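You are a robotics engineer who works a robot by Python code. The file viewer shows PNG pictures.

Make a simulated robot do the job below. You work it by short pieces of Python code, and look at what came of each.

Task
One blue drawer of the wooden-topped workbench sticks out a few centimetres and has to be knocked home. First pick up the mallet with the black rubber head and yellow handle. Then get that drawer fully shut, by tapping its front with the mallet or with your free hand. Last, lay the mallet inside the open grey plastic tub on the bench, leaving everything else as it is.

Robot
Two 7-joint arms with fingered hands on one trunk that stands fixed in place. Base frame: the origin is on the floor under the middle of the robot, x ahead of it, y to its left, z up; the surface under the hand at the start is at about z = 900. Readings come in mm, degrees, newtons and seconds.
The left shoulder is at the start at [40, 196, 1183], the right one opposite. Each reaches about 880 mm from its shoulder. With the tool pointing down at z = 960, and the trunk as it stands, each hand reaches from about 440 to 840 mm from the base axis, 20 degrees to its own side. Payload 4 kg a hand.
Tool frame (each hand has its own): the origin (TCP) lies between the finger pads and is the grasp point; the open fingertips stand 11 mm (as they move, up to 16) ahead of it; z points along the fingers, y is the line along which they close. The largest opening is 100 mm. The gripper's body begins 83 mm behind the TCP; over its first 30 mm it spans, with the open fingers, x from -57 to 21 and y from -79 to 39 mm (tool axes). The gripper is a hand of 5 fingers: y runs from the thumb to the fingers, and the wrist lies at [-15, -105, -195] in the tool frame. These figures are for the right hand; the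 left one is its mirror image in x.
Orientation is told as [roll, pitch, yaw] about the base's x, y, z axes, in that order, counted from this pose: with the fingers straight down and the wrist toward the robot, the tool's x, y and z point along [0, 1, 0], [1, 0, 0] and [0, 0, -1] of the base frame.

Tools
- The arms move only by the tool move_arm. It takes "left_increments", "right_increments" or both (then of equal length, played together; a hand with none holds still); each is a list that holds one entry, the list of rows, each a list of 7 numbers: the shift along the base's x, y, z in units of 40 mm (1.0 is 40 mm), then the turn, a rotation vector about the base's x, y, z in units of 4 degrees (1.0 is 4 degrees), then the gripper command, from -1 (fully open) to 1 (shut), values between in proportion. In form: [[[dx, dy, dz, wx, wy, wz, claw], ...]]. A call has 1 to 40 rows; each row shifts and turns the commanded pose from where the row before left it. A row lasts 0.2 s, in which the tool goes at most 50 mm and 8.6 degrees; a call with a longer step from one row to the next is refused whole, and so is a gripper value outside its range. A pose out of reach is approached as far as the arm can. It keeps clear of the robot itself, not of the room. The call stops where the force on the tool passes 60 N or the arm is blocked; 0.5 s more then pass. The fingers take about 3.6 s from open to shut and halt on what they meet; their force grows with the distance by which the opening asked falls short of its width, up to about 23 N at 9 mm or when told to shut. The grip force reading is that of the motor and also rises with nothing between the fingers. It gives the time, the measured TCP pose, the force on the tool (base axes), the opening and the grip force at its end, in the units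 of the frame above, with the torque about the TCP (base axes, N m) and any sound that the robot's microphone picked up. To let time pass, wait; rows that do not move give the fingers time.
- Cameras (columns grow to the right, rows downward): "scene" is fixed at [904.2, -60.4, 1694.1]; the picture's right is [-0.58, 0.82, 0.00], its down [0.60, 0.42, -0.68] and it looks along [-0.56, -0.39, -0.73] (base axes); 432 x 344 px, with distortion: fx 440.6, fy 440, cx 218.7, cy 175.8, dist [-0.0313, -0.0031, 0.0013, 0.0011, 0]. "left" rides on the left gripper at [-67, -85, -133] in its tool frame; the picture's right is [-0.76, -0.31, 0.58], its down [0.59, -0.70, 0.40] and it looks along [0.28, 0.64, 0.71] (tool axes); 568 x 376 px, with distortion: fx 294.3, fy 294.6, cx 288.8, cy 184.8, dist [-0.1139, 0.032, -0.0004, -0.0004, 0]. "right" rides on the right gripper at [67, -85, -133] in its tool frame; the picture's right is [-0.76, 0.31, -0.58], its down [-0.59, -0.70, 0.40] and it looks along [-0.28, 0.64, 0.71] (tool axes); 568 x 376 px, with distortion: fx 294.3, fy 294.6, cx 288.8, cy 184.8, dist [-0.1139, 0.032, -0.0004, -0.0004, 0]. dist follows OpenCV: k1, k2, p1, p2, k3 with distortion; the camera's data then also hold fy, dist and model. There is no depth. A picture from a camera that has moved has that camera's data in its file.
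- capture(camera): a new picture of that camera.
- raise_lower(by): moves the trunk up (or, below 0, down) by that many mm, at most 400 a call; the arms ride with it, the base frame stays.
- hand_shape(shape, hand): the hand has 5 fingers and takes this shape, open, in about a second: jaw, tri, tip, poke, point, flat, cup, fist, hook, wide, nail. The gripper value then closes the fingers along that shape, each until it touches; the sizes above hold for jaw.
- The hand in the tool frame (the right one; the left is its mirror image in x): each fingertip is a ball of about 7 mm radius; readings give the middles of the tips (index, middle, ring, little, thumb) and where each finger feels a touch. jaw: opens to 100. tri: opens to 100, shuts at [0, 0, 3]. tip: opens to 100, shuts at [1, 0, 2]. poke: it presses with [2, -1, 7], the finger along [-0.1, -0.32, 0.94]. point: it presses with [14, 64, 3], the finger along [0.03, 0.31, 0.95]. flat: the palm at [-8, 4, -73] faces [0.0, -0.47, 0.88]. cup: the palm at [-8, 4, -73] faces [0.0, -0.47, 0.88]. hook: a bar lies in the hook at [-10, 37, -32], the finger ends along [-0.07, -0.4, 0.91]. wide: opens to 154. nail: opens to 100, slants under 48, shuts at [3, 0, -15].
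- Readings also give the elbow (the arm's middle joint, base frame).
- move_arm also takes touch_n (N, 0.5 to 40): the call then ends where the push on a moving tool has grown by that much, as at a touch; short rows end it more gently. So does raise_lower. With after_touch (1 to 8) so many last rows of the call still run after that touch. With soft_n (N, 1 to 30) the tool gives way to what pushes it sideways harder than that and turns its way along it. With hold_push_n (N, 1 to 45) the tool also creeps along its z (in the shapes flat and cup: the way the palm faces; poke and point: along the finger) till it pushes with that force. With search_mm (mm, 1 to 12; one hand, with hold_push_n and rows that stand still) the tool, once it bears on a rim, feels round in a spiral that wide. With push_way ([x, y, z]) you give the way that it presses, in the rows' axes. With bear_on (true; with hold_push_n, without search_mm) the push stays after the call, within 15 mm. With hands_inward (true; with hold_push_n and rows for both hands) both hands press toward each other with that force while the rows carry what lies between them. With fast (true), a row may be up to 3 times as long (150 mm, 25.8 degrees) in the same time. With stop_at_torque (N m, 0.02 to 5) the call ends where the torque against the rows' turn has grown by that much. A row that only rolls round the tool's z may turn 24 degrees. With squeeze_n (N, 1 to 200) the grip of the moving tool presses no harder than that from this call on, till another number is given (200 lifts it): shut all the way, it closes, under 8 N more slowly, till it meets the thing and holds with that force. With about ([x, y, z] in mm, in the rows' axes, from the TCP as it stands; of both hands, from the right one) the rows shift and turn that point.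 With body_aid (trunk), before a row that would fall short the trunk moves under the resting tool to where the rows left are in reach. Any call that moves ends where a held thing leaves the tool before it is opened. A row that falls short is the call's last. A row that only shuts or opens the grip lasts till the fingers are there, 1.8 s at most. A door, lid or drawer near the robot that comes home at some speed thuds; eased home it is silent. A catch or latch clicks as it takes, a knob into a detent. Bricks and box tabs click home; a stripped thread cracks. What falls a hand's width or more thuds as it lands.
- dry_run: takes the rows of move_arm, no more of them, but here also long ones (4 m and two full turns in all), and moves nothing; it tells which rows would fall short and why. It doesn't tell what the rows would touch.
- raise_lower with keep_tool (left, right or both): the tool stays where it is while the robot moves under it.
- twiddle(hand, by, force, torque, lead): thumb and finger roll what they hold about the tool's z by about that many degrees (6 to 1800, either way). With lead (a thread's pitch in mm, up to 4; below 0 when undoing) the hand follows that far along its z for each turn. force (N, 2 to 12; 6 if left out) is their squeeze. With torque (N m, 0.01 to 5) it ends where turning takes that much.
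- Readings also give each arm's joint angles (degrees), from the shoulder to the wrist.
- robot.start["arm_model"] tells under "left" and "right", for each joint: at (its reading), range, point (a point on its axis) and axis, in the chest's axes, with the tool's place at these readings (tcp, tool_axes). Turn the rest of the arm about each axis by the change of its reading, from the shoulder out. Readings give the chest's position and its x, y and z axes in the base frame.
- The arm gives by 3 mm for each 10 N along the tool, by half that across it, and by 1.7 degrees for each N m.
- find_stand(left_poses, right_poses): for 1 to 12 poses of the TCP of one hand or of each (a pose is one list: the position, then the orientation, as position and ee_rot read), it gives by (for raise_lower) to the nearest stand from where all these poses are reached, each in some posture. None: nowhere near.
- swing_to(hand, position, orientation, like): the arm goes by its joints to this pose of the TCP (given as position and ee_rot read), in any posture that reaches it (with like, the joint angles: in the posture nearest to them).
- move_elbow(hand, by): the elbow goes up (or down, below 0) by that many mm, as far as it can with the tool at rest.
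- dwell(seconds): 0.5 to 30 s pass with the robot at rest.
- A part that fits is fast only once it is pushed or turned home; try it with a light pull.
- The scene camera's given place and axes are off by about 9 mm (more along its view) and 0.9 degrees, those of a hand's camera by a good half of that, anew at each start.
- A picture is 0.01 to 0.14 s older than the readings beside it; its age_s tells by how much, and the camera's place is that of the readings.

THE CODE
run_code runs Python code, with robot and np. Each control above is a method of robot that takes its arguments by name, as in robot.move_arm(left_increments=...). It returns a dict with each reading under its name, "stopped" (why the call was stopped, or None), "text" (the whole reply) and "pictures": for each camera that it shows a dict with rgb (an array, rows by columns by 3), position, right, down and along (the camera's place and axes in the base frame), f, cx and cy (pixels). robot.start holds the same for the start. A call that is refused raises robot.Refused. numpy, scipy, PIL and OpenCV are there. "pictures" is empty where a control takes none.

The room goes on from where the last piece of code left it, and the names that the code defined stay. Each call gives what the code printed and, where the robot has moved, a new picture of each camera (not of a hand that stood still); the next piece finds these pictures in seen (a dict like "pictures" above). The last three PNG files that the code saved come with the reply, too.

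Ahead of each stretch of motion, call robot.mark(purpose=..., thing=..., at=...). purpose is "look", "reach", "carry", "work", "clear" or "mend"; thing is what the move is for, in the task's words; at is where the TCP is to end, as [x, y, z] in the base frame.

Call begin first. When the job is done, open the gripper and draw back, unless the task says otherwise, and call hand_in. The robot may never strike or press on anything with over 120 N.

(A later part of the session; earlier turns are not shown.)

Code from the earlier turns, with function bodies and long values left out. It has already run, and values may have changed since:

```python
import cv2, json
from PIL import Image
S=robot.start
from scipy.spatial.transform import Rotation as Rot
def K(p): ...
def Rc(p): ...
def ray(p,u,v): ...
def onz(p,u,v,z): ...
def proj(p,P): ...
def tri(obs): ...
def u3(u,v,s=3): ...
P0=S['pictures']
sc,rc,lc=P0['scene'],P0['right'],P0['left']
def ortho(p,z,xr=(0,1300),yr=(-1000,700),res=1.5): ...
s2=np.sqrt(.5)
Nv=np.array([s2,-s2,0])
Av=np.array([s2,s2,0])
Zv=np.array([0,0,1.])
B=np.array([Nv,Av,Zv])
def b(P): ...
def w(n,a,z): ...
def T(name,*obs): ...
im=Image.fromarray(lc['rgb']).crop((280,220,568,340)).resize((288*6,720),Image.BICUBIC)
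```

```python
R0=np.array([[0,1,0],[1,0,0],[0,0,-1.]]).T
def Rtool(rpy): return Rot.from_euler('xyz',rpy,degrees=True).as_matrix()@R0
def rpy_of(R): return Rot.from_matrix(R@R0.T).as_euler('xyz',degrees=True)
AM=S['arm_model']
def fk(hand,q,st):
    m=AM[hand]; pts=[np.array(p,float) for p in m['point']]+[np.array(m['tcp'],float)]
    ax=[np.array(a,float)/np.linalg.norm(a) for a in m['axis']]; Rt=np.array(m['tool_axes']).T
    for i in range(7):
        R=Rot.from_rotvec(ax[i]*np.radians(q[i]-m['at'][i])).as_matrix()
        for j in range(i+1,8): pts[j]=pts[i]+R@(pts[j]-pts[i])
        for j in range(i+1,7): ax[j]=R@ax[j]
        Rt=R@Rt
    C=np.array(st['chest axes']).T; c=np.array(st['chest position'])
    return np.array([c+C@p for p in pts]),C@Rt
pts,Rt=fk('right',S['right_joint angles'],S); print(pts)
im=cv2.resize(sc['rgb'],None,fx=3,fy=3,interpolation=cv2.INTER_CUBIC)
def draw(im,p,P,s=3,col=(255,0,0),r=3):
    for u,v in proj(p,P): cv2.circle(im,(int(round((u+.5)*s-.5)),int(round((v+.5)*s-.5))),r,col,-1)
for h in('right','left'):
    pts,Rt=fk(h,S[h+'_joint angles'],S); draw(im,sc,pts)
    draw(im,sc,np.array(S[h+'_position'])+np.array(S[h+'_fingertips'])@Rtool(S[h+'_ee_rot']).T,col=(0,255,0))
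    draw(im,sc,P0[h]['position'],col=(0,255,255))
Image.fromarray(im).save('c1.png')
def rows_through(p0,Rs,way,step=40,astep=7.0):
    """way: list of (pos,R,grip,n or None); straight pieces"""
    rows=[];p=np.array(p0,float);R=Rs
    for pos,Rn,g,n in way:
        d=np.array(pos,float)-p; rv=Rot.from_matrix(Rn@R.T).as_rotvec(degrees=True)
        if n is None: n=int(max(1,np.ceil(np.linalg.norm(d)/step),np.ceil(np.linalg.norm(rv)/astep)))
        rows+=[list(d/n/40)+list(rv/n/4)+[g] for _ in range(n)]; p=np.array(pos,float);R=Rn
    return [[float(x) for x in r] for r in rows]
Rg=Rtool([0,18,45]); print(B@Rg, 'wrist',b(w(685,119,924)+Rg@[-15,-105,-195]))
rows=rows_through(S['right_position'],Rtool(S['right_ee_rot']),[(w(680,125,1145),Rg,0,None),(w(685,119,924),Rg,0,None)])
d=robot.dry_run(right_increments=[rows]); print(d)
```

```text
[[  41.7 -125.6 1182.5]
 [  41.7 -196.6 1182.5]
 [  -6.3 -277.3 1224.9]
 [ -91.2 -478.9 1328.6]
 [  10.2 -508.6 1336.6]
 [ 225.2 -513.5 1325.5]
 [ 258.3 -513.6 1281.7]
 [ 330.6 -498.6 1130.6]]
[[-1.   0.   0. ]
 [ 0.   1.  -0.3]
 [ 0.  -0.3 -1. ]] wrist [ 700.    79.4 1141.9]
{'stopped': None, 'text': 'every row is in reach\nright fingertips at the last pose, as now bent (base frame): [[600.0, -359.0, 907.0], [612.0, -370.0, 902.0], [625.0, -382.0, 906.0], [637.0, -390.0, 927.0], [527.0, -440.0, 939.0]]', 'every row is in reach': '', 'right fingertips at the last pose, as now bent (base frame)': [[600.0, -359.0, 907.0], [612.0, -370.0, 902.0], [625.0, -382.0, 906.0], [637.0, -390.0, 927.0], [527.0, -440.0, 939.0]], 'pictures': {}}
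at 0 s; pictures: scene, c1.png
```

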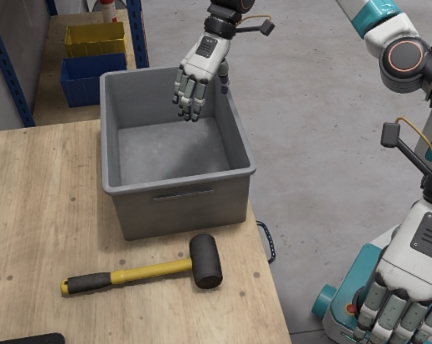

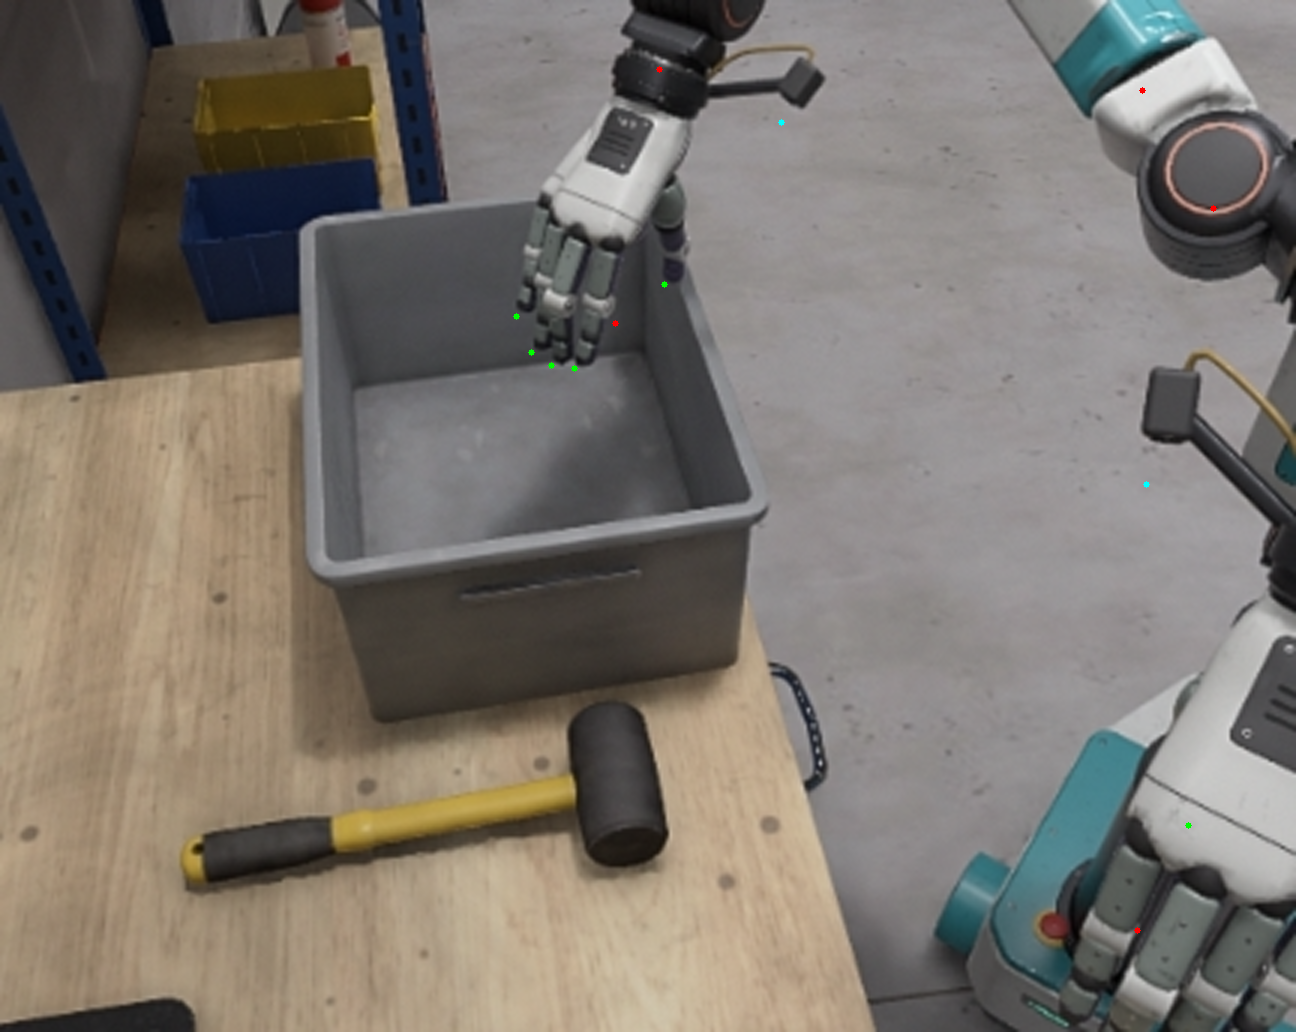

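```python
from scipy.interpolate import PchipInterpolator, CubicSpline
from scipy.spatial.transform import Slerp
st=S
def pose(h): return np.array(st[h+'_position'],float),Rtool(st[h+'_ee_rot'])
def ease(n,k=2):
    v=np.ones(n)
    for i in range(min(k,n//2)): v[i]=v[-1-i]=(i+1)/(k+1)
    return np.r_[0,np.cumsum(v)/v.sum()]
def bez(ctrl,t):
    P=[np.array(c,float)[None,:]*np.ones((len(t),1)) for c in ctrl]
    while len(P)>1: P=[P[i]*(1-t[:,None])+P[i+1]*t[:,None] for i in range(len(P)-1)]
    return P[0]
def curve(ctrl,Ra,Rb,n,g0,g1=None,rspan=(0,1),k=2):
    t=np.linspace(0,1,400);C=bez(ctrl,t);L=np.r_[0,np.cumsum(np.linalg.norm(np.diff(C,axis=0),axis=1))]
    s=ease(n,k);P=np.c_[[np.interp(s*L[-1],L,C[:,i]) for i in range(3)]].T
    sr=np.clip((s-rspan[0])/(rspan[1]-rspan[0]),0,1)
    rv=Rot.from_matrix(Rb@Ra.T).as_rotvec(degrees=True)
    Rs=[Rot.from_rotvec(rv*x,degrees=True).as_matrix()@Ra for x in sr]
    g1=g0 if g1 is None else g1
    rows=[[float(x) for x in list((P[i+1]-P[i])/40)+list(rv*(sr[i+1]-sr[i])/4)+[g0+(g1-g0)*min(1,(i+1)/(0.8*n))]] for i in range(n)]
    return rows,P,Rs
def show(r,hs=('right',)):
    print('stopped',r['stopped'],'clock',r.get('clock'))
    for h in hs:
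        print(h,'bench',b(r[h+'_position']),{k[len(h)+1:]:v for k,v in r.items() if k.startswith(h)})
    print({k:v for k,v in r.items() if not k.startswith(('left','right')) and k not in('text','pictures','stopped','clock')})
def big(p,name,s=3,pts=None):
    im=cv2.resize(p['rgb'],None,fx=s,fy=s,interpolation=cv2.INTER_CUBIC)
    if pts is not None: draw(im,p,pts,s)
    Image.fromarray(im).save(name)
p,R=pose('right')
tgt=w(688,130,1040)
rows,P,Rs=curve([p,w(625,20,1165),w(685,135,1185),tgt],R,Rg,13,-1,-0.1,rspan=(0,0.85))
for Pi,Ri,r in zip(P[1:],Rs[1:],rows):
    print(b(Pi),'thumb',b(Pi+Ri@[0,-50,5]),'cam',b(Pi+Ri@[75,-104,-154]),round(np.linalg.norm(r[:3])*40),round(np.linalg.norm(r[3:6])*4,1))
d=robot.dry_run(right_increments=[rows]); print(d['text'])
if 'every row is in reach' in d:
    robot.mark(purpose='reach',thing='mallet',at=[float(x) for x in w(688,125,926)])
    st=robot.move_arm(right_increments=[rows]); show(st)
    P1=st['pictures']; print(P1.keys())
    big(P1['right'],'r1.png')
```

```text
[ 589.2 -108.4 1133.3] thumb [ 554.9 -144.8 1128.8] cam [ 464.  -130.8 1288.1] 10 1.7
[ 595.1  -88.9 1138. ] thumb [ 562.7 -127.2 1134.6] cam [ 472.5 -114.8 1294.3] 21 3.4
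[ 604.4  -59.7 1144.4] thumb [ 575.3 -100.6 1142.7] cam [ 486.3  -90.6 1303.3] 31 5.2
[ 614.5  -30.5 1149.9] thumb [ 588.9  -73.7 1149.9] cam [ 501.3  -66.  1311.4] 31 5.2
[ 625.4   -1.3 1153.9] thumb [ 603.5  -46.5 1155.6] cam [ 517.4  -40.8 1318. ] 31 5.2
[ 637.    27.8 1155.4] thumb [ 618.9  -19.  1158.9] cam [ 534.6  -15.2 1322.2] 31 5.2
[ 649.2   56.5 1153.2] thumb [ 635.2    8.6 1158.3] cam [ 552.8   10.6 1322.7] 31 5.2
[ 661.8   83.9 1144.8] thumb [ 651.9   35.2 1151.6] cam [ 571.5   35.7 1317.1] 31 5.2
[ 673.3  107.1 1127.4] thumb [ 667.6   57.9 1135.9] cam [ 589.4   57.1 1302.4] 31 5.2
[ 681.7  122.2 1101.5] thumb [ 680.2   73.  1111.6] cam [ 604.4   71.1 1279.1] 31 5.2
[ 686.3  129.  1071.3] thumb [ 686.3   79.9 1082. ] cam [ 611.3   77.7 1249.9] 31 1.8
[ 687.7  130.2 1050.4] thumb [ 687.7   81.1 1061.1] cam [ 612.7   78.8 1229. ] 21 0.0
[ 688.  130. 1040.] thumb [ 688.    80.9 1050.7] cam [ 613.    78.7 1218.6] 10 0.0
every row is in reach
right fingertips at the last pose, as now bent (base frame): [[609.0, -353.0, 1023.0], [622.0, -364.0, 1018.0], [635.0, -376.0, 1022.0], [647.0, -384.0, 1043.0], [537.0, -434.0, 1055.0]]
stopped None clock 3.5
right bench [ 687.7  127.6 1039.4] {'position': [576.5, -396.1, 1039.4], 'ee_rot': [0.0, 18.1, 44.7], 'ft_force': [-0.9, 0.3, -0.4], 'moment': [0.0, 0.03, -0.01], 'grip_width': 56.6, 'finger_force': 0.1, 'shape': 'jaw', 'fingertips': [[5.5, 34.4, 4.0], [-11.0, 34.1, 4.1], [-27.8, 34.8, 0.9], [-43.4, 36.7, -13.1], [1.2, -35.2, 2.8]], 'joint angles': [-47.1, 132.3, 33.0, 70.5, 136.5, -62.1, -43.7], 'elbow': [248.4, -441.4, 1314.5], "joints allow a turn about the tool's z of": [140.0, -40.0]}
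{'trunk travel left (down, up)': [-381.0, 366.0], 'chest position': [22.2, -0.6, 1183.7], 'chest axes': [[0.9977, -0.0001, -0.0683], [0.0001, 1.0, 0.0001], [0.0683, -0.0002, 0.9977]]}
dict_keys([])
Traceback (most recent call last):
  File "code5", line 42, in <module>
    big(P1['right'],'r1.png')
        ~~^^^^^^^^^
KeyError: 'right'
at 3 s; pictures: scene, right
```

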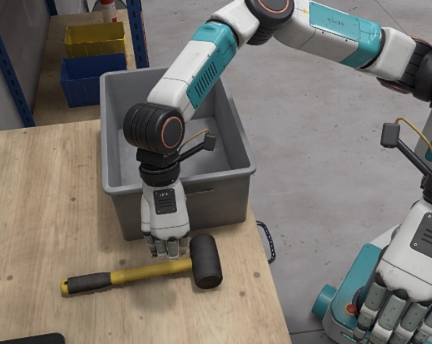

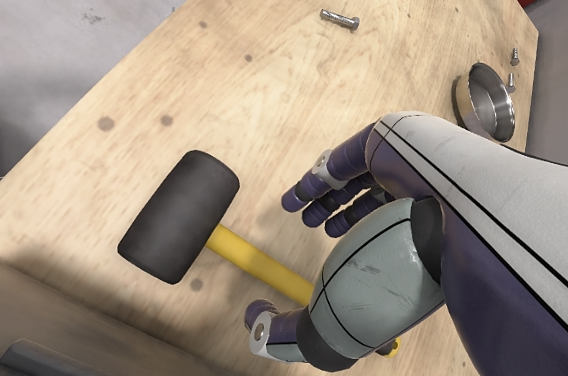

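```python
P1=dict(seen); r1=P1['right']; s1=P1['scene']
big(r1,'r1.png',pts=pose('right')[0]+np.array(st['right_fingertips'])@pose('right')[1].T)
big(s1,'s1.png',pts=pose('right')[0]+np.array(st['right_fingertips'])@pose('right')[1].T)
print(r1['position'],b(r1['position']))
```

```text
[ 499.9 -373.3 1192.3] [ 617.4   89.5 1192.3]
at 3 s; pictures: r1.png, s1.png
```

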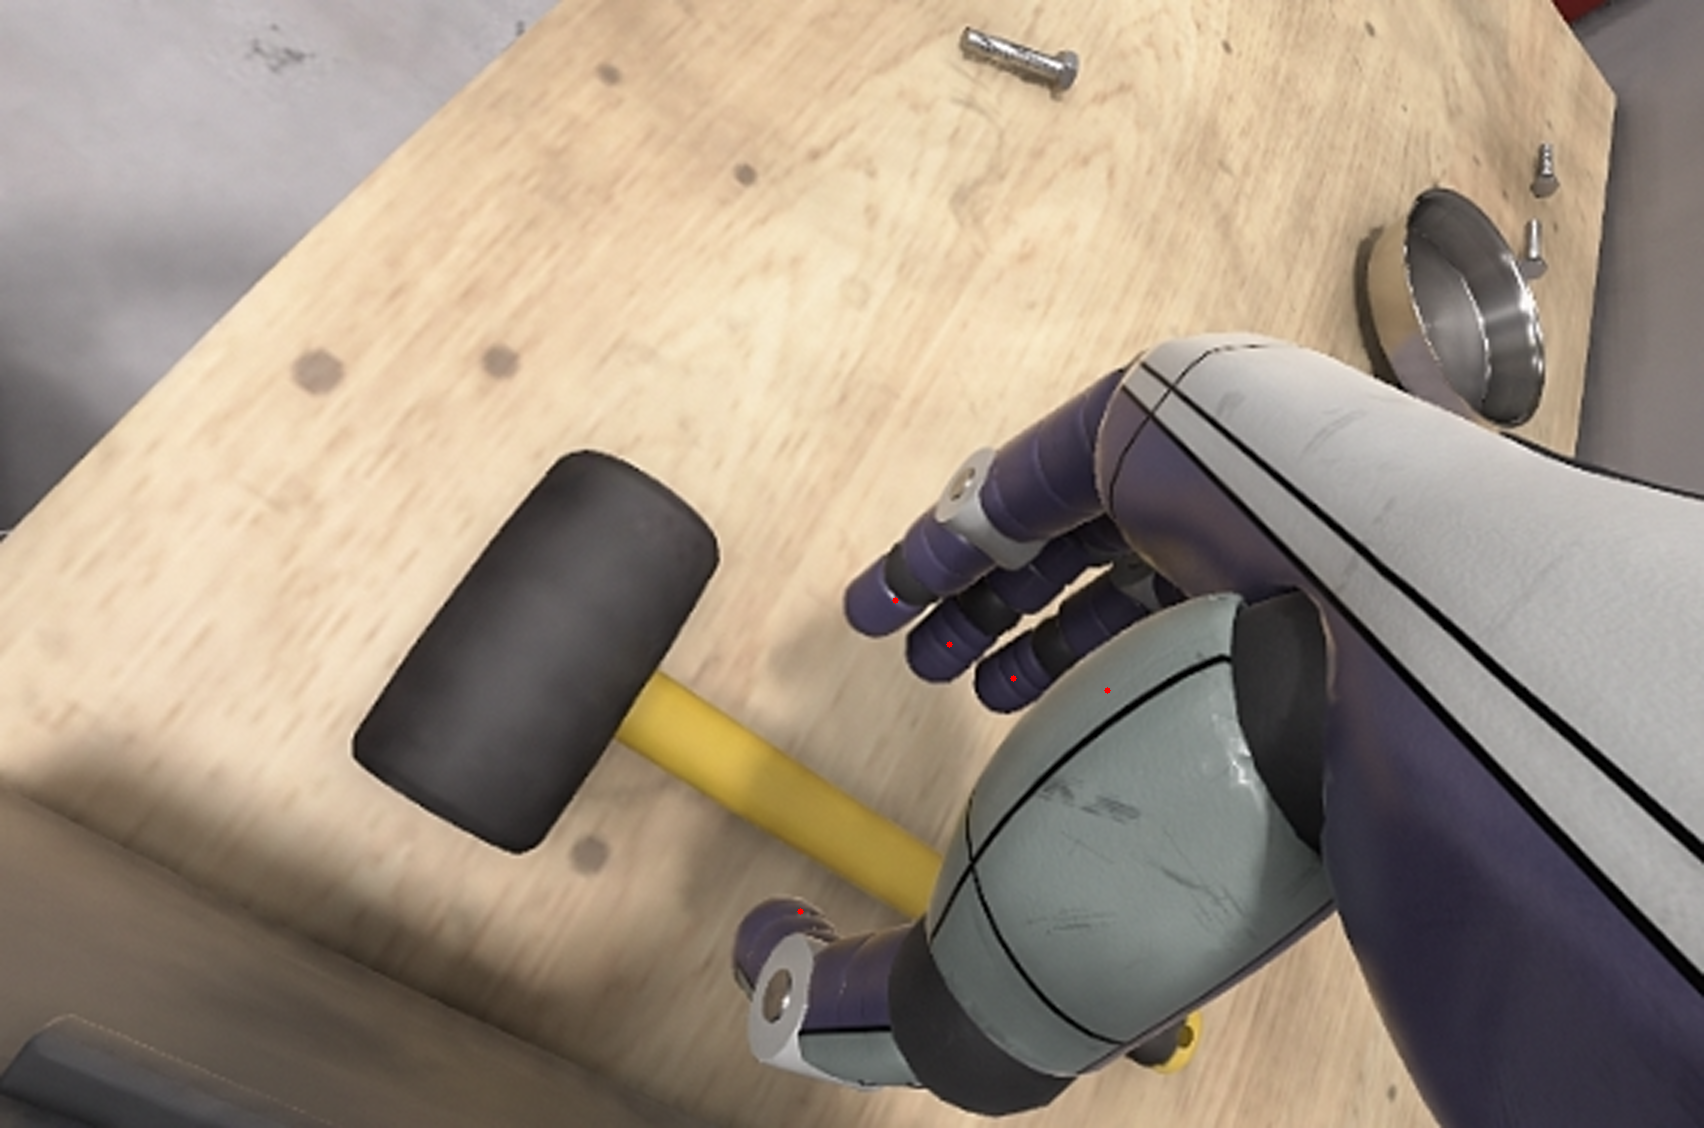

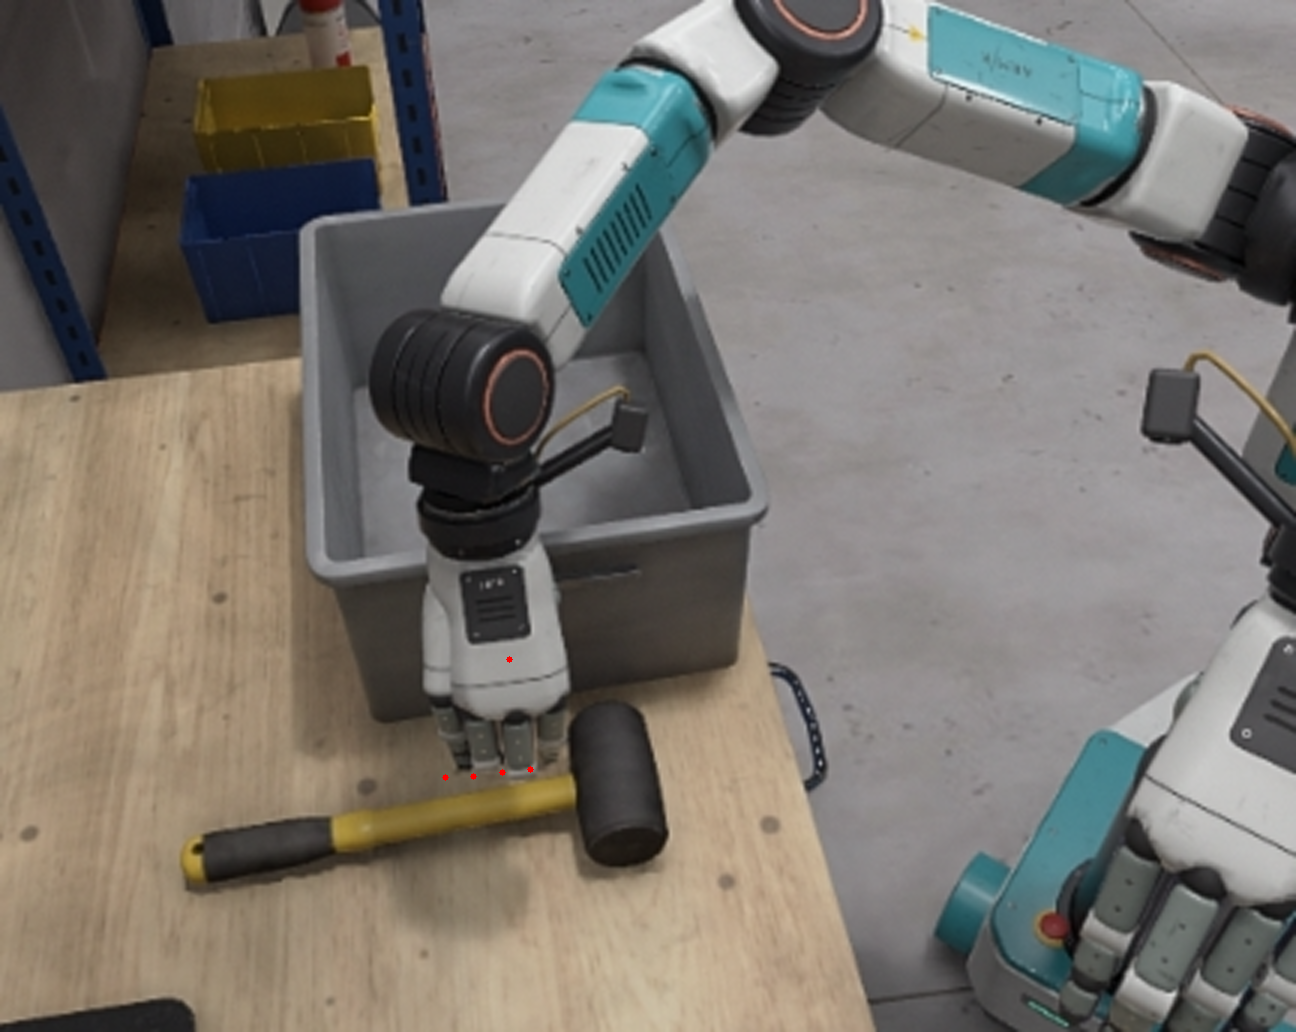

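```python
from scipy.optimize import least_squares
def adj(p,x):
    q=dict(p);R=Rc(p);R2=Rot.from_rotvec(x[3:6],degrees=True).as_matrix()@R
    q['position']=np.array(p['position'])+R.T@x[:3];q['right'],q['down'],q['along']=R2;return q
st1=st
def tips(s,h): return np.array(s[h+'_position'])+np.array(s[h+'_fingertips'])@Rtool(s[h+'_ee_rot']).T
views={'s':(sc,0),'r0':(rc,1),'r1':(r1,1),'l0':(lc,2)}
t0=tips(S,'right');t1=tips(st1,'right');tl=tips(S,'left')
known=[('r1',t1[0],876,605,2),('r1',t1[1],938,652,2),('r1',t1[2],1003,685,2),('r1',t1[4],785,930,4),
       ('r0',t0[0],912,527,2),('r0',t0[1],961,573,2),('r0',t0[2],1023,608,2),
       ('l0',tl[0],813,514,2),('l0',tl[1],768,559,2),('l0',tl[2],708,590,2),
       ('s',t0[0],584,355,1),('s',t0[1],561,352,1),('s',t0[2],542,340,1),('s',t0[3],525,302,1),('s',t0[4],673,271,1)]
table=[[('s',770,825),('r0',260,272),('r1',318,371)],[('s',726,882),('r1',499,361)],[('s',541,763),('r1',589,854)],
       [('l0',1486,796),('r0',233,27),('r1',609,74)],[('l0',1494,666),('r0',362,49),('r1',745,175)],[('l0',1025,390),('r1',1227,47)][:0],
       [('s',30,833),('r1',1392,1093)][:0]]
table=[t for t in table if t]
free={'rimFL':[('s',750,497),('r0',343,247)],'rimBL':[('s',330,558),('r0',1050,314)],'hL':[('s',820,775),('r0',97,572)],'hR':[('s',790,672),('r0',118,795)],
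      'hole':[('s',197.5,847),('r1',1184,1036)],'bolt':[('l0',1188,487),('r1',1066,70)],'bolt2':[('l0',1218,565),('r1',965,40)],'neck':[('s',576,792),('r1',638,704)]}
fk_=list(free)
x0=np.r_[np.zeros(18),900,np.concatenate([onz(views[t[0][0]][0],*u3(*t[0][1:]),900)[:2] for t in table]),np.concatenate([tri([(views[v][0],*u3(a,c)) for v,a,c in free[k]])[0] for k in fk_])]
def res(x):
    V={k:adj(p,x[6*i:6*i+6]) for k,(p,i) in views.items()};r=[]
    r+=list(x[:6]/[4,4,7,.55,.55,.55])+list(x[6:12]/[2.5,2.5,4,.33,.33,.33])+list(x[12:18]/[2.5,2.5,4,.33,.33,.33])+[(x[18]-900)/6]
    for v,X,a,c,s in known: r+=list((proj(V[v],X)[0]-u3(a,c))/s)
    j=19
    for t in table:
        X=[x[j],x[j+1],x[18]];j+=2
        for v,a,c in t: r+=list((proj(V[v],X)[0]-u3(a,c))/.6)
    for k in fk_:
        X=x[j:j+3];j+=3
        for v,a,c in free[k]: r+=list((proj(V[v],X)[0]-u3(a,c))/1.5)
    return np.array(r)
sol=least_squares(res,x0);xc=sol.x;print(sol.cost,xc[:19].round(2));print(res(xc)[19:])
j=19+2*len(table)
for k in fk_: print(k,b(xc[j:j+3]));j+=3
CAL={'scene':xc[:6],'right':xc[6:12],'left':xc[12:18]}
sC=adj(sc,CAL['scene']);rC=adj(r1,CAL['right']);r0C=adj(rc,CAL['right']);lC=adj(lc,CAL['left'])
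zt=xc[18]
for z in (zt+22,zt+27):
    print(z,'handle r',[b(onz(rC,*u3(*q),z)) for q in [(659,671),(617,737),(800,762),(765,826),(940,856),(912,915)]])
    print(z,'handle s',[b(onz(sC,*u3(*q),z)) for q in [(572,775),(576,807),(380,811),(384,844)]])
print('head r',[b(onz(rC,*u3(*q),zt+27)) for q in [(562,457),(718,560),(353,745),(535,848),(455,590),(640,700)]])
print('end',b(onz(sC,*u3(181,863),zt+13)),b(onz(rC,*u3(1192,1056),zt+15)))
print('rim r1',[b(onz(rC,*u3(*q),1083)) for q in [(70,1017),(325,1125)]])
print('rim outer scene',[b(onz(sC,*u3(*q),1083)) for q in [(768,505),(312,575),(300,222),(665,192)]])
print('floor scene',[b(onz(sC,*u3(*q),zt+4)) for q in [(357,388),(640,354),(378,720),(737,662)]])
print('floor right',[b(onz(r0C,*u3(*q),zt+4)) for q in [(832,505),(400,545),(950,810)]])
```

```text
18.18471914972744 [ -1.3   1.1 -10.2   0.6   0.3  -0.    1.8  -1.9   6.1  -0.3  -0.4  -0.3   0.1   0.2  -3.5  -0.2  -0.1   0.2 899.5]
[ 0.8  1.6 -0.   1.2  0.1  1.4 -0.2  1.   0.2 -1.3 -0.2 -1.4 -0.4 -1.5 -0.   0.5  0.3 -0.2 -0.5  0.3 -0.3  0.   0.   0.  -0.2 -0.4  0.3  0.4 -0.3  0.3  0.6
 -0.   1.   0.5 -0.2 -0.6  0.5  0.3  0.   0.3 -0.9 -0.1 -0.3 -0.3  0.3  0.3 -0.2 -0.6  0.3  0.4 -0.1 -0.4 -0.   0.1 -0.3 -0.1  0.6  0.   0.2  0.  -0.  -0.
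 -0.  -0.   0.5 -0.   0.2  0.   0.5 -0.   0.2  0.  -0.3 -0.4 -0.1 -0.2 -0.2 -0.7 -0.6 -0.1 -0.  -0.1 -0.1 -0.  -1.3 -0.2 -0.4 -0.4]
rimFL [ 525.5   26.2 1080.8]
rimBL [ 796.8   35.1 1084.1]
hL [464.7  70.1 797.4]
hR [464.2 -32.1 797.5]
hole [912.7 131.2 929.9]
bolt [672.8 483.2 915.3]
bolt2 [628.2 458.1 907.3]
neck [666.4 130.  927. ]
921.5357465472026 handle r [array([668.1, 142.2, 921.5]), array([668.1, 119.1, 921.5]), array([722.4, 142.7, 921.5]), array([722.5, 119.9, 921.5]), array([784.2, 141.6, 921.5]), array([784.2, 119.8, 921.5])]
921.5357465472026 handle s [array([663.3, 114.3, 921.5]), array([663.8, 139.6, 921.5]), array([794. , 120.4, 921.5]), array([792.2, 145.8, 921.5])]
926.5357465472026 handle r [array([667.1, 141.3, 926.5]), array([667.2, 118.7, 926.5]), array([720.4, 141.8, 926.5]), array([720.6, 119.4, 926.5]), array([781.1, 140.7, 926.5]), array([781.1, 119.3, 926.5])]
926.5357465472026 handle s [array([663.5, 117.5, 926.5]), array([664. , 142.5, 926.5]), array([793.3, 123.5, 926.5]), array([791.5, 148.7, 926.5])]
head r [array([607.8, 177.7, 926.5]), array([663.8, 180.3, 926.5]), array([609.6,  80.5, 926.5]), array([664.5,  81.5, 926.5]), array([606.7, 128.4, 926.5]), array([667. , 131.1, 926.5])]
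end [927.  132.2 912.5] [938.8 127.8 914.5]
rim r1 [array([ 609.5,   55.8, 1083. ]), array([ 634.6,   56.3, 1083. ])]
rim outer scene [array([ 517.8,   36.8, 1083. ]), array([ 808. ,   46.4, 1083. ]), array([ 820.8, -339.5, 1083. ]), array([ 521.2, -328.9, 1083. ])]
floor scene [array([ 804.8, -336.5,  903.5]), array([ 543.1, -338.5,  903.5]), array([795.7,  33.2, 903.5]), array([528.6,  26.5, 903.5])]
floor right [array([803.2,  32.5, 903.5]), array([570.5,  26.4, 903.5]), array([ 810.3, -148.8,  903.5])]
at 3 s; pictures: none, as the robot has not moved
```

```python
p,R=pose('right')
robot.mark(purpose='reach',thing='mallet',at=[float(x) for x in w(688,130,923)])
rows,P,Rs=curve([p,w(688,130,953)],R,Rg,5,-0.1,0.02)
st=robot.move_arm(right_increments=[rows]); show(st)
print([b(x) for x in fk('right',st['right_joint angles'],st)[0]])
```

```text
stopped None clock 4.8
right bench [685.3 131.9 953. ] {'position': [577.9, -391.3, 953.0], 'ee_rot': [0.1, 18.1, 45.3], 'ft_force': [0.5, -0.2, -0.7], 'moment': [-0.01, -0.01, -0.01], 'grip_width': 49.4, 'finger_force': 0.0, 'shape': 'jaw', 'fingertips': [[6.3, 31.5, 4.7], [-11.5, 32.4, 3.7], [-26.7, 32.9, 0.6], [-42.9, 33.8, -12.5], [-0.4, -32.2, 3.2]], 'joint angles': [-55.9, 132.0, 32.5, 71.8, 136.6, -52.6, -45.9], 'elbow': [262.2, -442.2, 1283.9], "joints allow a turn about the tool's z of": [40.0, -30.0]}
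{'trunk travel left (down, up)': [-381.0, 366.0], 'chest position': [22.2, -0.7, 1183.8], 'chest axes': [[0.9977, -0.0001, -0.0682], [0.0001, 1.0, 0.0002], [0.0682, -0.0002, 0.9977]]}
[array([ 118.4,  -59.4, 1182.7]), array([ 168.6, -109.6, 1182.7]), array([ 264.8, -121.6, 1217.5]), array([ 498. , -125.3, 1282.3]), array([ 579.9,  -63.1, 1256.8]), array([ 702.1,   92.4, 1171.5]), array([ 702. ,  110.2, 1119.5]), array([686.7, 131.8, 953.5])]
at 5 s; pictures: scene, right
```

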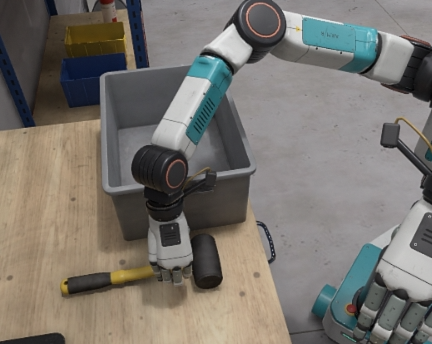

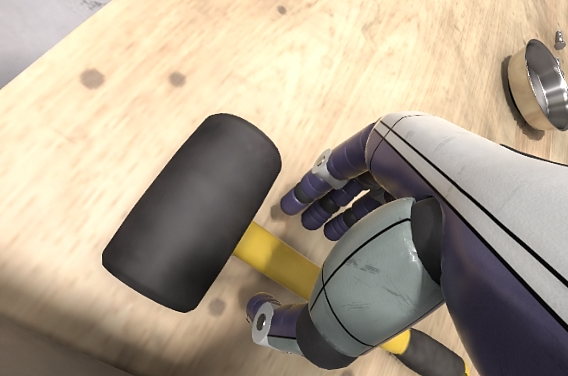

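```python
P2=dict(seen); r2=adj(P2['right'],CAL['right']); s2_=adj(P2['scene'],CAL['scene']); st2=st
pts=list(tips(st,'right'))+[w(n,a,926) for n in (667,690,720,780) for a in (119.2,141.5)]+[w(n,a,926) for n in (607,665) for a in (80,180)]
big(r2,'r1.png',pts=pts)
Image.fromarray(P2['scene']['rgb']).crop((100,120,270,300)).resize((170*6,180*6),Image.BICUBIC).save('c1.png')
for q1,q2 in [((318,371),(92,78)),((499,361),(177,79)),((589,854),(216.5,307))]:
    X,e=tri([(rC,*u3(*q1)),(r2,*q2)]);print(b(X),e,b(onz(rC,*u3(*q1),zt)),b(onz(r2,*q2,zt)))
```

```text
[537.5 159.6 911.9] [0.32017168678205293, 0.3201716867821725] [534.1 162.8 899.5] [532.1 163.4 899.5]
[573.5 196.7 908.6] [0.21313345405290088, 0.21313345405270936] [572.2 200.1 899.5] [571.2 201.2 899.5]
[683.3  86.5 904.3] [0.20153173615820394, 0.20153173615806813] [684.4  86.5 899.5] [684.8  86.  899.5]
at 5 s; pictures: r1.png, c1.png
```

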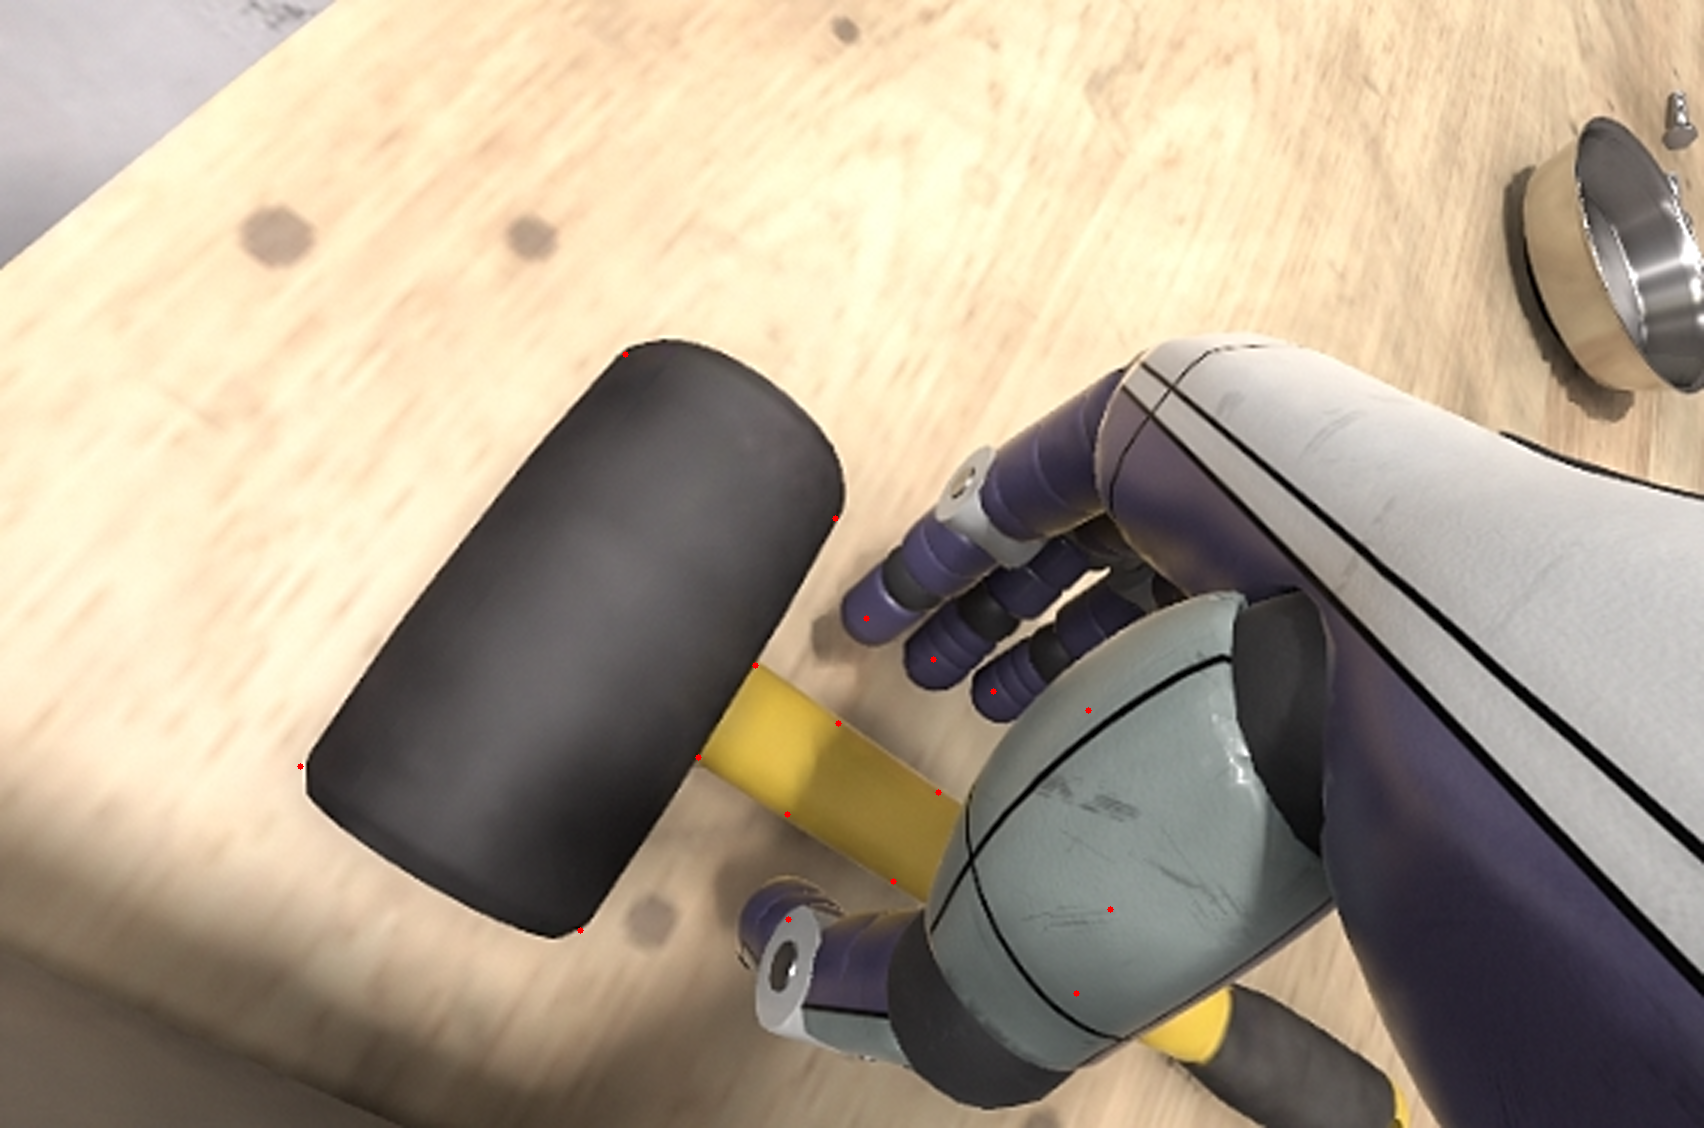

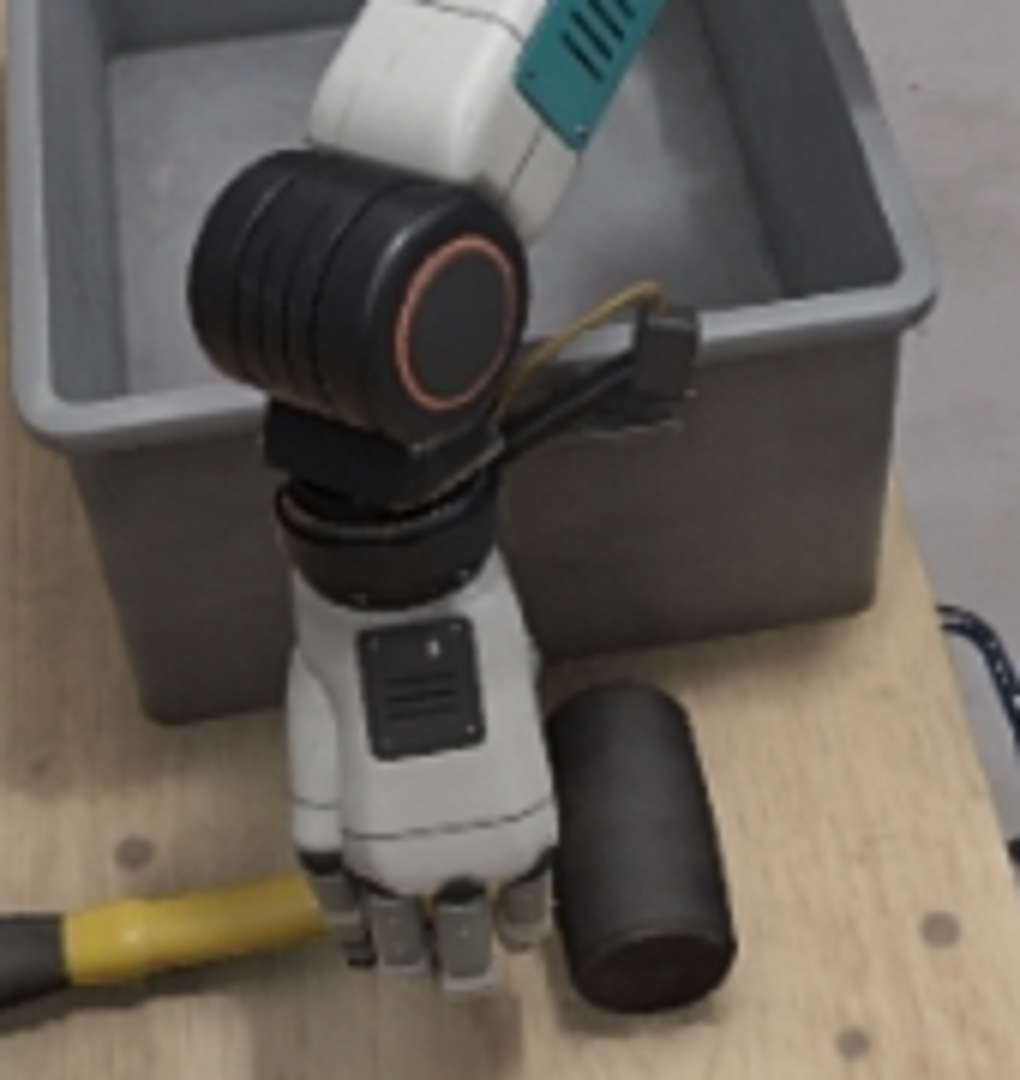

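```python
def lin(dv,n,g,rv=(0,0,0)): return [[float(x) for x in list(np.array(dv)/n/40)+list(np.array(rv)/n/4)+[g]] for _ in range(n)]
st=robot.move_arm(right_increments=[lin(w(3,-1.5,-9),2,0.02)+lin(w(0,-0.5,-20),4,0.02)],touch_n=5); show(st)
if st['stopped'] is None:
    st=robot.move_arm(right_increments=[lin([0,0,0],2,1.0)]); show(st)
```

```text
stopped None clock 6.4
right bench [689.6 129.2 923. ] {'position': [579.0, -396.3, 923.0], 'ee_rot': [0.1, 18.1, 45.3], 'ft_force': [0.3, 0.5, -0.6], 'moment': [-0.03, -0.02, -0.02], 'grip_width': 49.5, 'finger_force': 0.1, 'shape': 'jaw', 'fingertips': [[6.3, 31.5, 4.7], [-11.5, 32.4, 3.7], [-26.7, 32.9, 0.6], [-42.9, 33.8, -12.5], [-0.4, -32.2, 3.2]], 'joint angles': [-60.0, 131.9, 33.5, 70.5, 136.7, -50.2, -47.5], 'elbow': [269.3, -439.3, 1265.0], "joints allow a turn about the tool's z of": [30.0, -20.0]}
{'trunk travel left (down, up)': [-381.0, 366.0], 'chest position': [22.2, -0.6, 1183.8], 'chest axes': [[0.9977, -0.0001, -0.0682], [0.0001, 1.0, 0.0001], [0.0682, -0.0001, 0.9977]]}
stopped None clock 9.0
right bench [689.6 128.3 923.5] {'position': [578.4, -396.9, 923.5], 'ee_rot': [0.1, 18.2, 45.3], 'ft_force': [0.6, -0.9, -0.3], 'mean force': [0.13, 0.14, -0.06], 'moment': [-0.08, 0.1, 0.06], 'grip_width': 11.8, 'finger_force': 22.9, 'shape': 'jaw', 'fingertips': [[5.0, 12.8, 2.9], [-11.4, 13.3, 3.3], [-28.3, 15.6, -0.1], [-43.0, 10.5, -11.1], [0.9, -17.7, 2.5]], 'touch': [[5.3, 10.9, -3.4], [-11.2, 8.6, 2.4], [-27.9, 9.7, -1.1], [-42.8, 8.2, -7.0], [0.0, -11.9, 1.6]], 'joint angles': [-60.1, 131.9, 33.5, 70.4, 136.7, -50.3, -47.5], 'elbow': [270.2, -437.5, 1264.5], "joints allow a turn about the tool's z of": [30.0, -20.0]}
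{'trunk travel left (down, up)': [-381.0, 366.0], 'chest position': [22.5, -0.8, 1183.8], 'chest axes': [[0.9977, 0.0, -0.0685], [0.0001, 1.0, 0.0003], [0.0685, -0.0003, 0.9977]]}
at 9 s; pictures: scene, right
```

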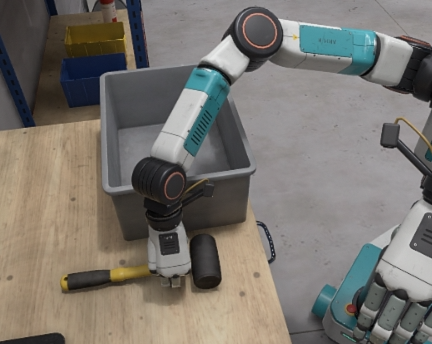

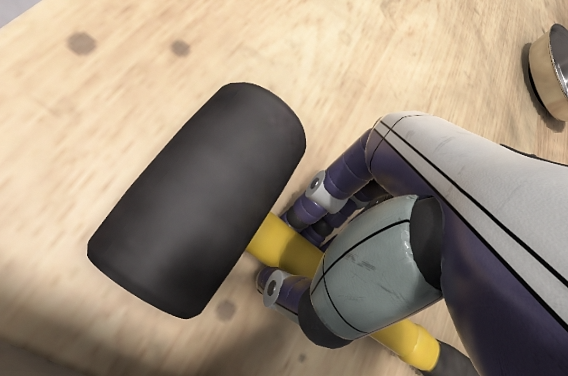

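```python
P3=dict(seen); st3=st
robot.mark(purpose='carry',thing='mallet',at=[float(x) for x in w(690,136,968)])
st=robot.move_arm(right_increments=[lin(w(0,0,5),1,1.0)+lin(w(0,7,40),4,1.0)]); show(st)
```

```text
stopped None clock 10.5
right bench [688.9 136.4 971. ] {'position': [583.6, -390.7, 971.0], 'ee_rot': [0.0, 18.1, 45.2], 'ft_force': [-0.8, -0.2, -5.3], 'moment': [-0.04, -0.04, -0.02], 'grip_width': 11.1, 'finger_force': 22.9, 'shape': 'jaw', 'fingertips': [[5.0, 12.8, 2.9], [-10.6, 12.1, 2.9], [-26.9, 12.8, 0.2], [-42.4, 8.4, -12.9], [0.9, -17.7, 2.5]], 'touch': [[4.6, 11.3, -3.5], [-11.4, 7.9, 2.3], [-25.7, 7.6, -1.5], [-42.8, 3.9, -8.9], [0.8, -13.5, -0.2]], 'joint angles': [-54.9, 133.0, 32.7, 70.1, 137.5, -54.6, -46.2], 'elbow': [266.0, -435.7, 1286.9], "joints allow a turn about the tool's z of": [40.0, -30.0]}
{'trunk travel left (down, up)': [-381.0, 366.0], 'chest position': [20.8, -0.0, 1184.0], 'chest axes': [[0.9976, 0.0, -0.0688], [0.0001, 1.0, 0.0004], [0.0688, -0.0004, 0.9976]]}
at 10 s; pictures: scene, right
```

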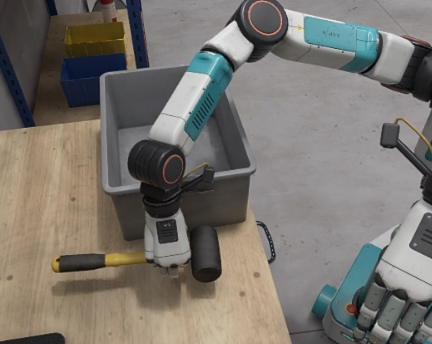

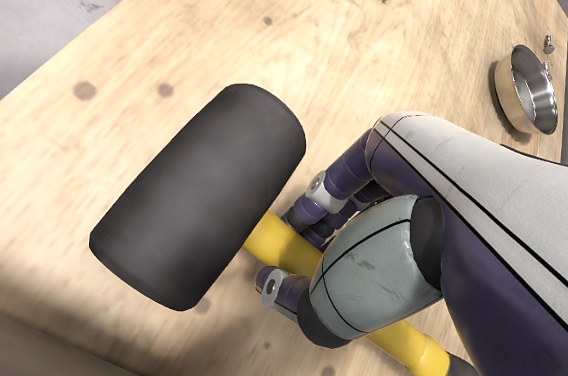

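```python
P4=dict(seen); st4=st
print('edge',[b(onz(r2,*u3(*q),zt)) for q in [(335,0),(0,272)]],[b(onz(rC,*u3(*q),zt)) for q in [(562,0),(280,262),(0,545)]])
print([b(onz(lC,*u3(*q),zt)) for q in [(760,688),(1100,778),(1430,857),(1700,922)]])
X,e=tri([(lC,*u3(1422,868)),(r0C,*u3(147,49))]);print(b(X),e)
pl,Rl=pose('left')
Rp=Rtool([0,-55,-45]);print(B@Rp)
for a_ in (150,200):
  for n_ in (380,420):
    rows,P,Rs=curve([pl,w(400,330,1050),w(n_-40,a_+20,800),w(n_,a_,770)],Rl,Rp,17,-1,rspan=(0,0.85))
    d=robot.dry_run(left_increments=[rows+lin(w(550-n_,0,0),6,-1)]);print(a_,n_,d['text'])
```

```text
edge [array([501.3, 218.2, 899.5]), array([503. , 123.5, 899.5])] [array([502.4, 329.3, 899.5]), array([504.2, 183.5, 899.5]), array([505.4,  75.4, 899.5])]
[array([500.5, 771.8, 899.5]), array([500.4, 496.6, 899.5]), array([501.7, 334.6, 899.5]), array([502.1, 240.2, 899.5])]
[500.2 341.4 853.2] [0.804695320173123, 0.8046953201732125]
[[ 0.   0.6  0.8]
 [ 1.  -0.  -0. ]
 [ 0.   0.8 -0.6]]
150 380 every row is in reach
left fingertips at the last pose, as now bent (base frame): [[512.0, -309.0, 817.0], [527.0, -300.0, 816.0], [537.0, -286.0, 819.0], [534.0, -261.0, 827.0], [472.0, -261.0, 722.0]]
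150 420 every row is in reach
left fingertips at the last pose, as now bent (base frame): [[512.0, -309.0, 817.0], [527.0, -300.0, 816.0], [537.0, -286.0, 819.0], [534.0, -261.0, 827.0], [472.0, -261.0, 722.0]]
200 380 every row is in reach
left fingertips at the last pose, as now bent (base frame): [[547.0, -274.0, 817.0], [562.0, -265.0, 816.0], [572.0, -251.0, 819.0], [569.0, -226.0, 827.0], [507.0, -226.0, 722.0]]
200 420 every row is in reach
left fingertips at the last pose, as now bent (base frame): [[547.0, -273.0, 817.0], [562.0, -265.0, 816.0], [573.0, -251.0, 819.0], [569.0, -226.0, 827.0], [507.0, -225.0, 723.0]]
at 10 s; pictures: scene
```

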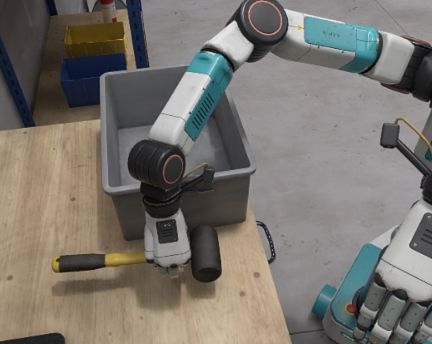

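```python
p,R=pose('right')
robot.mark(purpose='carry',thing='mallet',at=[float(x) for x in p+w(0,4,62)])
rows,_,_=curve([p,p+w(0,4,62)],R,R,5,1.0)
st=robot.move_arm(right_increments=[rows]); show(st)
if st['stopped'] is None:
    tgt=w(400,160,770)
    robot.mark(purpose='reach',thing='blue drawer',at=[float(x) for x in tgt])
    st=robot.hand_shape(shape='fist',hand='left'); show(st,('left',))
    pl,Rl=pose('left')
    rows,P,Rs=curve([pl,w(400,330,1050),w(355,185,800),tgt],Rl,Rp,17,1.0,rspan=(0,0.85))
    print([b(x) for x in P])
    d=robot.dry_run(left_increments=[rows]);print(d['text'])
    if 'every row is in reach' in d:
        st=robot.move_arm(left_increments=[rows]); show(st,('left','right'))
```

```text
stopped None clock 12.5
right bench [ 689.3  140.4 1031.2] {'position': [586.7, -388.1, 1031.2], 'ee_rot': [0.0, 18.1, 45.3], 'ft_force': [-0.5, 0.4, -4.1], 'moment': [-0.07, -0.03, 0.03], 'grip_width': 10.7, 'finger_force': 23.4, 'shape': 'jaw', 'fingertips': [[5.0, 12.4, 3.5], [-10.4, 11.5, 3.9], [-26.9, 13.6, 0.3], [-43.3, 10.4, -11.0], [0.4, -16.9, 3.3]], 'touch': [[5.1, 11.1, -5.0], [-10.6, 8.2, 2.7], [-27.2, 7.8, -2.1], [-43.0, 5.9, -9.0], [-0.5, -12.3, 1.5]], 'joint angles': [-49.6, 133.8, 34.1, 68.4, 137.3, -61.7, -44.5], 'elbow': [254.8, -431.2, 1310.1], "joints allow a turn about the tool's z of": [130.0, -40.0]}
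{'trunk travel left (down, up)': [-381.0, 366.0], 'chest position': [20.7, -0.0, 1184.0], 'chest axes': [[0.9976, 0.0, -0.0688], [0.0001, 1.0, 0.0004], [0.0688, -0.0004, 0.9976]]}
stopped None clock 14.1
left bench [ 462.7  401.7 1223.9] {'position': [611.2, -43.1, 1223.9], 'ee_rot': [-0.1, 0.1, 0.0], 'ft_force': [-0.5, 0.7, 0.2], 'moment': [0.01, 0.03, -0.04], 'grip_width': 0.0, 'finger_force': 0.1, 'shape': 'fist', 'fingertips': [[-4.6, -16.0, -42.6], [9.5, -19.3, -42.0], [22.8, -20.0, -43.2], [34.9, -18.3, -47.3], [-20.9, 19.1, -16.9]], 'joint angles': [92.1, -2.6, -38.9, 72.6, 30.8, -114.2, 42.2], 'elbow': [384.5, 162.3, 1198.7]}
{'trunk travel left (down, up)': [-381.0, 366.0], 'chest position': [20.7, 0.1, 1184.0], 'chest axes': [[0.9976, 0.0, -0.0687], [0.0001, 1.0, 0.0004], [0.0687, -0.0004, 0.9976]]}
[array([ 462.7,  401.7, 1223.9]), array([ 459. ,  397.4, 1213.6]), array([ 452. ,  388.6, 1193.1]), array([ 442.1,  374.8, 1162.2]), array([ 433. ,  360.4, 1131.5]), array([ 424.5,  345.5, 1100.7]), array([ 416.6,  330.3, 1070. ]), array([ 409.4,  314.7, 1039.3]), array([ 402.8,  298.7, 1008.7]), array([396.9, 282.4, 978.1]), array([391.7, 265.8, 947.5]), array([387.3, 248.9, 917. ]), array([384. , 231.7, 886.5]), array([382.1, 214.2, 856. ]), array([382.1, 196.2, 825.8]), array([385.9, 177.9, 796. ]), array([393. , 165.6, 777.5]), array([400., 160., 770.])]
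every row is in reach
left fingertips at the last pose, as now bent (base frame): [[361.0, -141.0, 783.0], [370.0, -130.0, 780.0], [379.0, -120.0, 780.0], [385.0, -110.0, 783.0], [378.0, -182.0, 797.0]]
stopped None clock 18.0
left bench [399.2 159.4 769.9] {'position': [395.0, -169.6, 769.9], 'ee_rot': [-0.2, -55.1, -44.4], 'ft_force': [0.6, -0.5, 0.0], 'moment': [0.03, 0.03, -0.05], 'grip_width': 0.0, 'finger_force': 0.0, 'shape': 'fist', 'fingertips': [[-2.4, -15.6, -44.0], [9.9, -19.0, -45.0], [22.5, -21.9, -50.5], [35.0, -19.6, -55.0], [-21.2, 17.1, -19.3]], 'joint angles': [14.4, 18.4, -67.2, 97.2, -92.5, -22.4, 110.1], 'elbow': [112.1, 277.8, 855.9], "joints allow a turn about the tool's z of": [280.0, -60.0]}
right bench [ 689.   140.4 1031.5] {'position': [586.5, -387.9, 1031.5], 'ee_rot': [0.0, 18.1, 45.3], 'ft_force': [-0.4, -0.1, -4.9], 'moment': [-0.04, -0.06, 0.05], 'grip_width': 11.9, 'finger_force': 23.3, 'shape': 'jaw', 'fingertips': [[7.0, 13.4, 3.2], [-10.4, 11.5, 3.9], [-26.9, 13.3, 0.7], [-43.3, 10.4, -11.0], [0.4, -16.9, 3.3]], 'touch': [[8.4, 10.6, -4.3], [-11.4, 8.1, 1.6], [-26.8, 7.8, -2.2], [-41.9, 6.9, -9.2], [-0.4, -12.1, 1.2]], 'joint angles': [-49.6, 133.8, 34.1, 68.5, 137.3, -61.7, -44.5], 'elbow': [254.8, -431.2, 1310.1]}
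{'trunk travel left (down, up)': [-381.0, 366.0], 'chest position': [20.6, 0.2, 1183.7], 'chest axes': [[0.9976, -0.0001, -0.0688], [0.0001, 1.0, 0.0003], [0.0688, -0.0003, 0.9976]]}
at 18 s; pictures: scene, right, left
```

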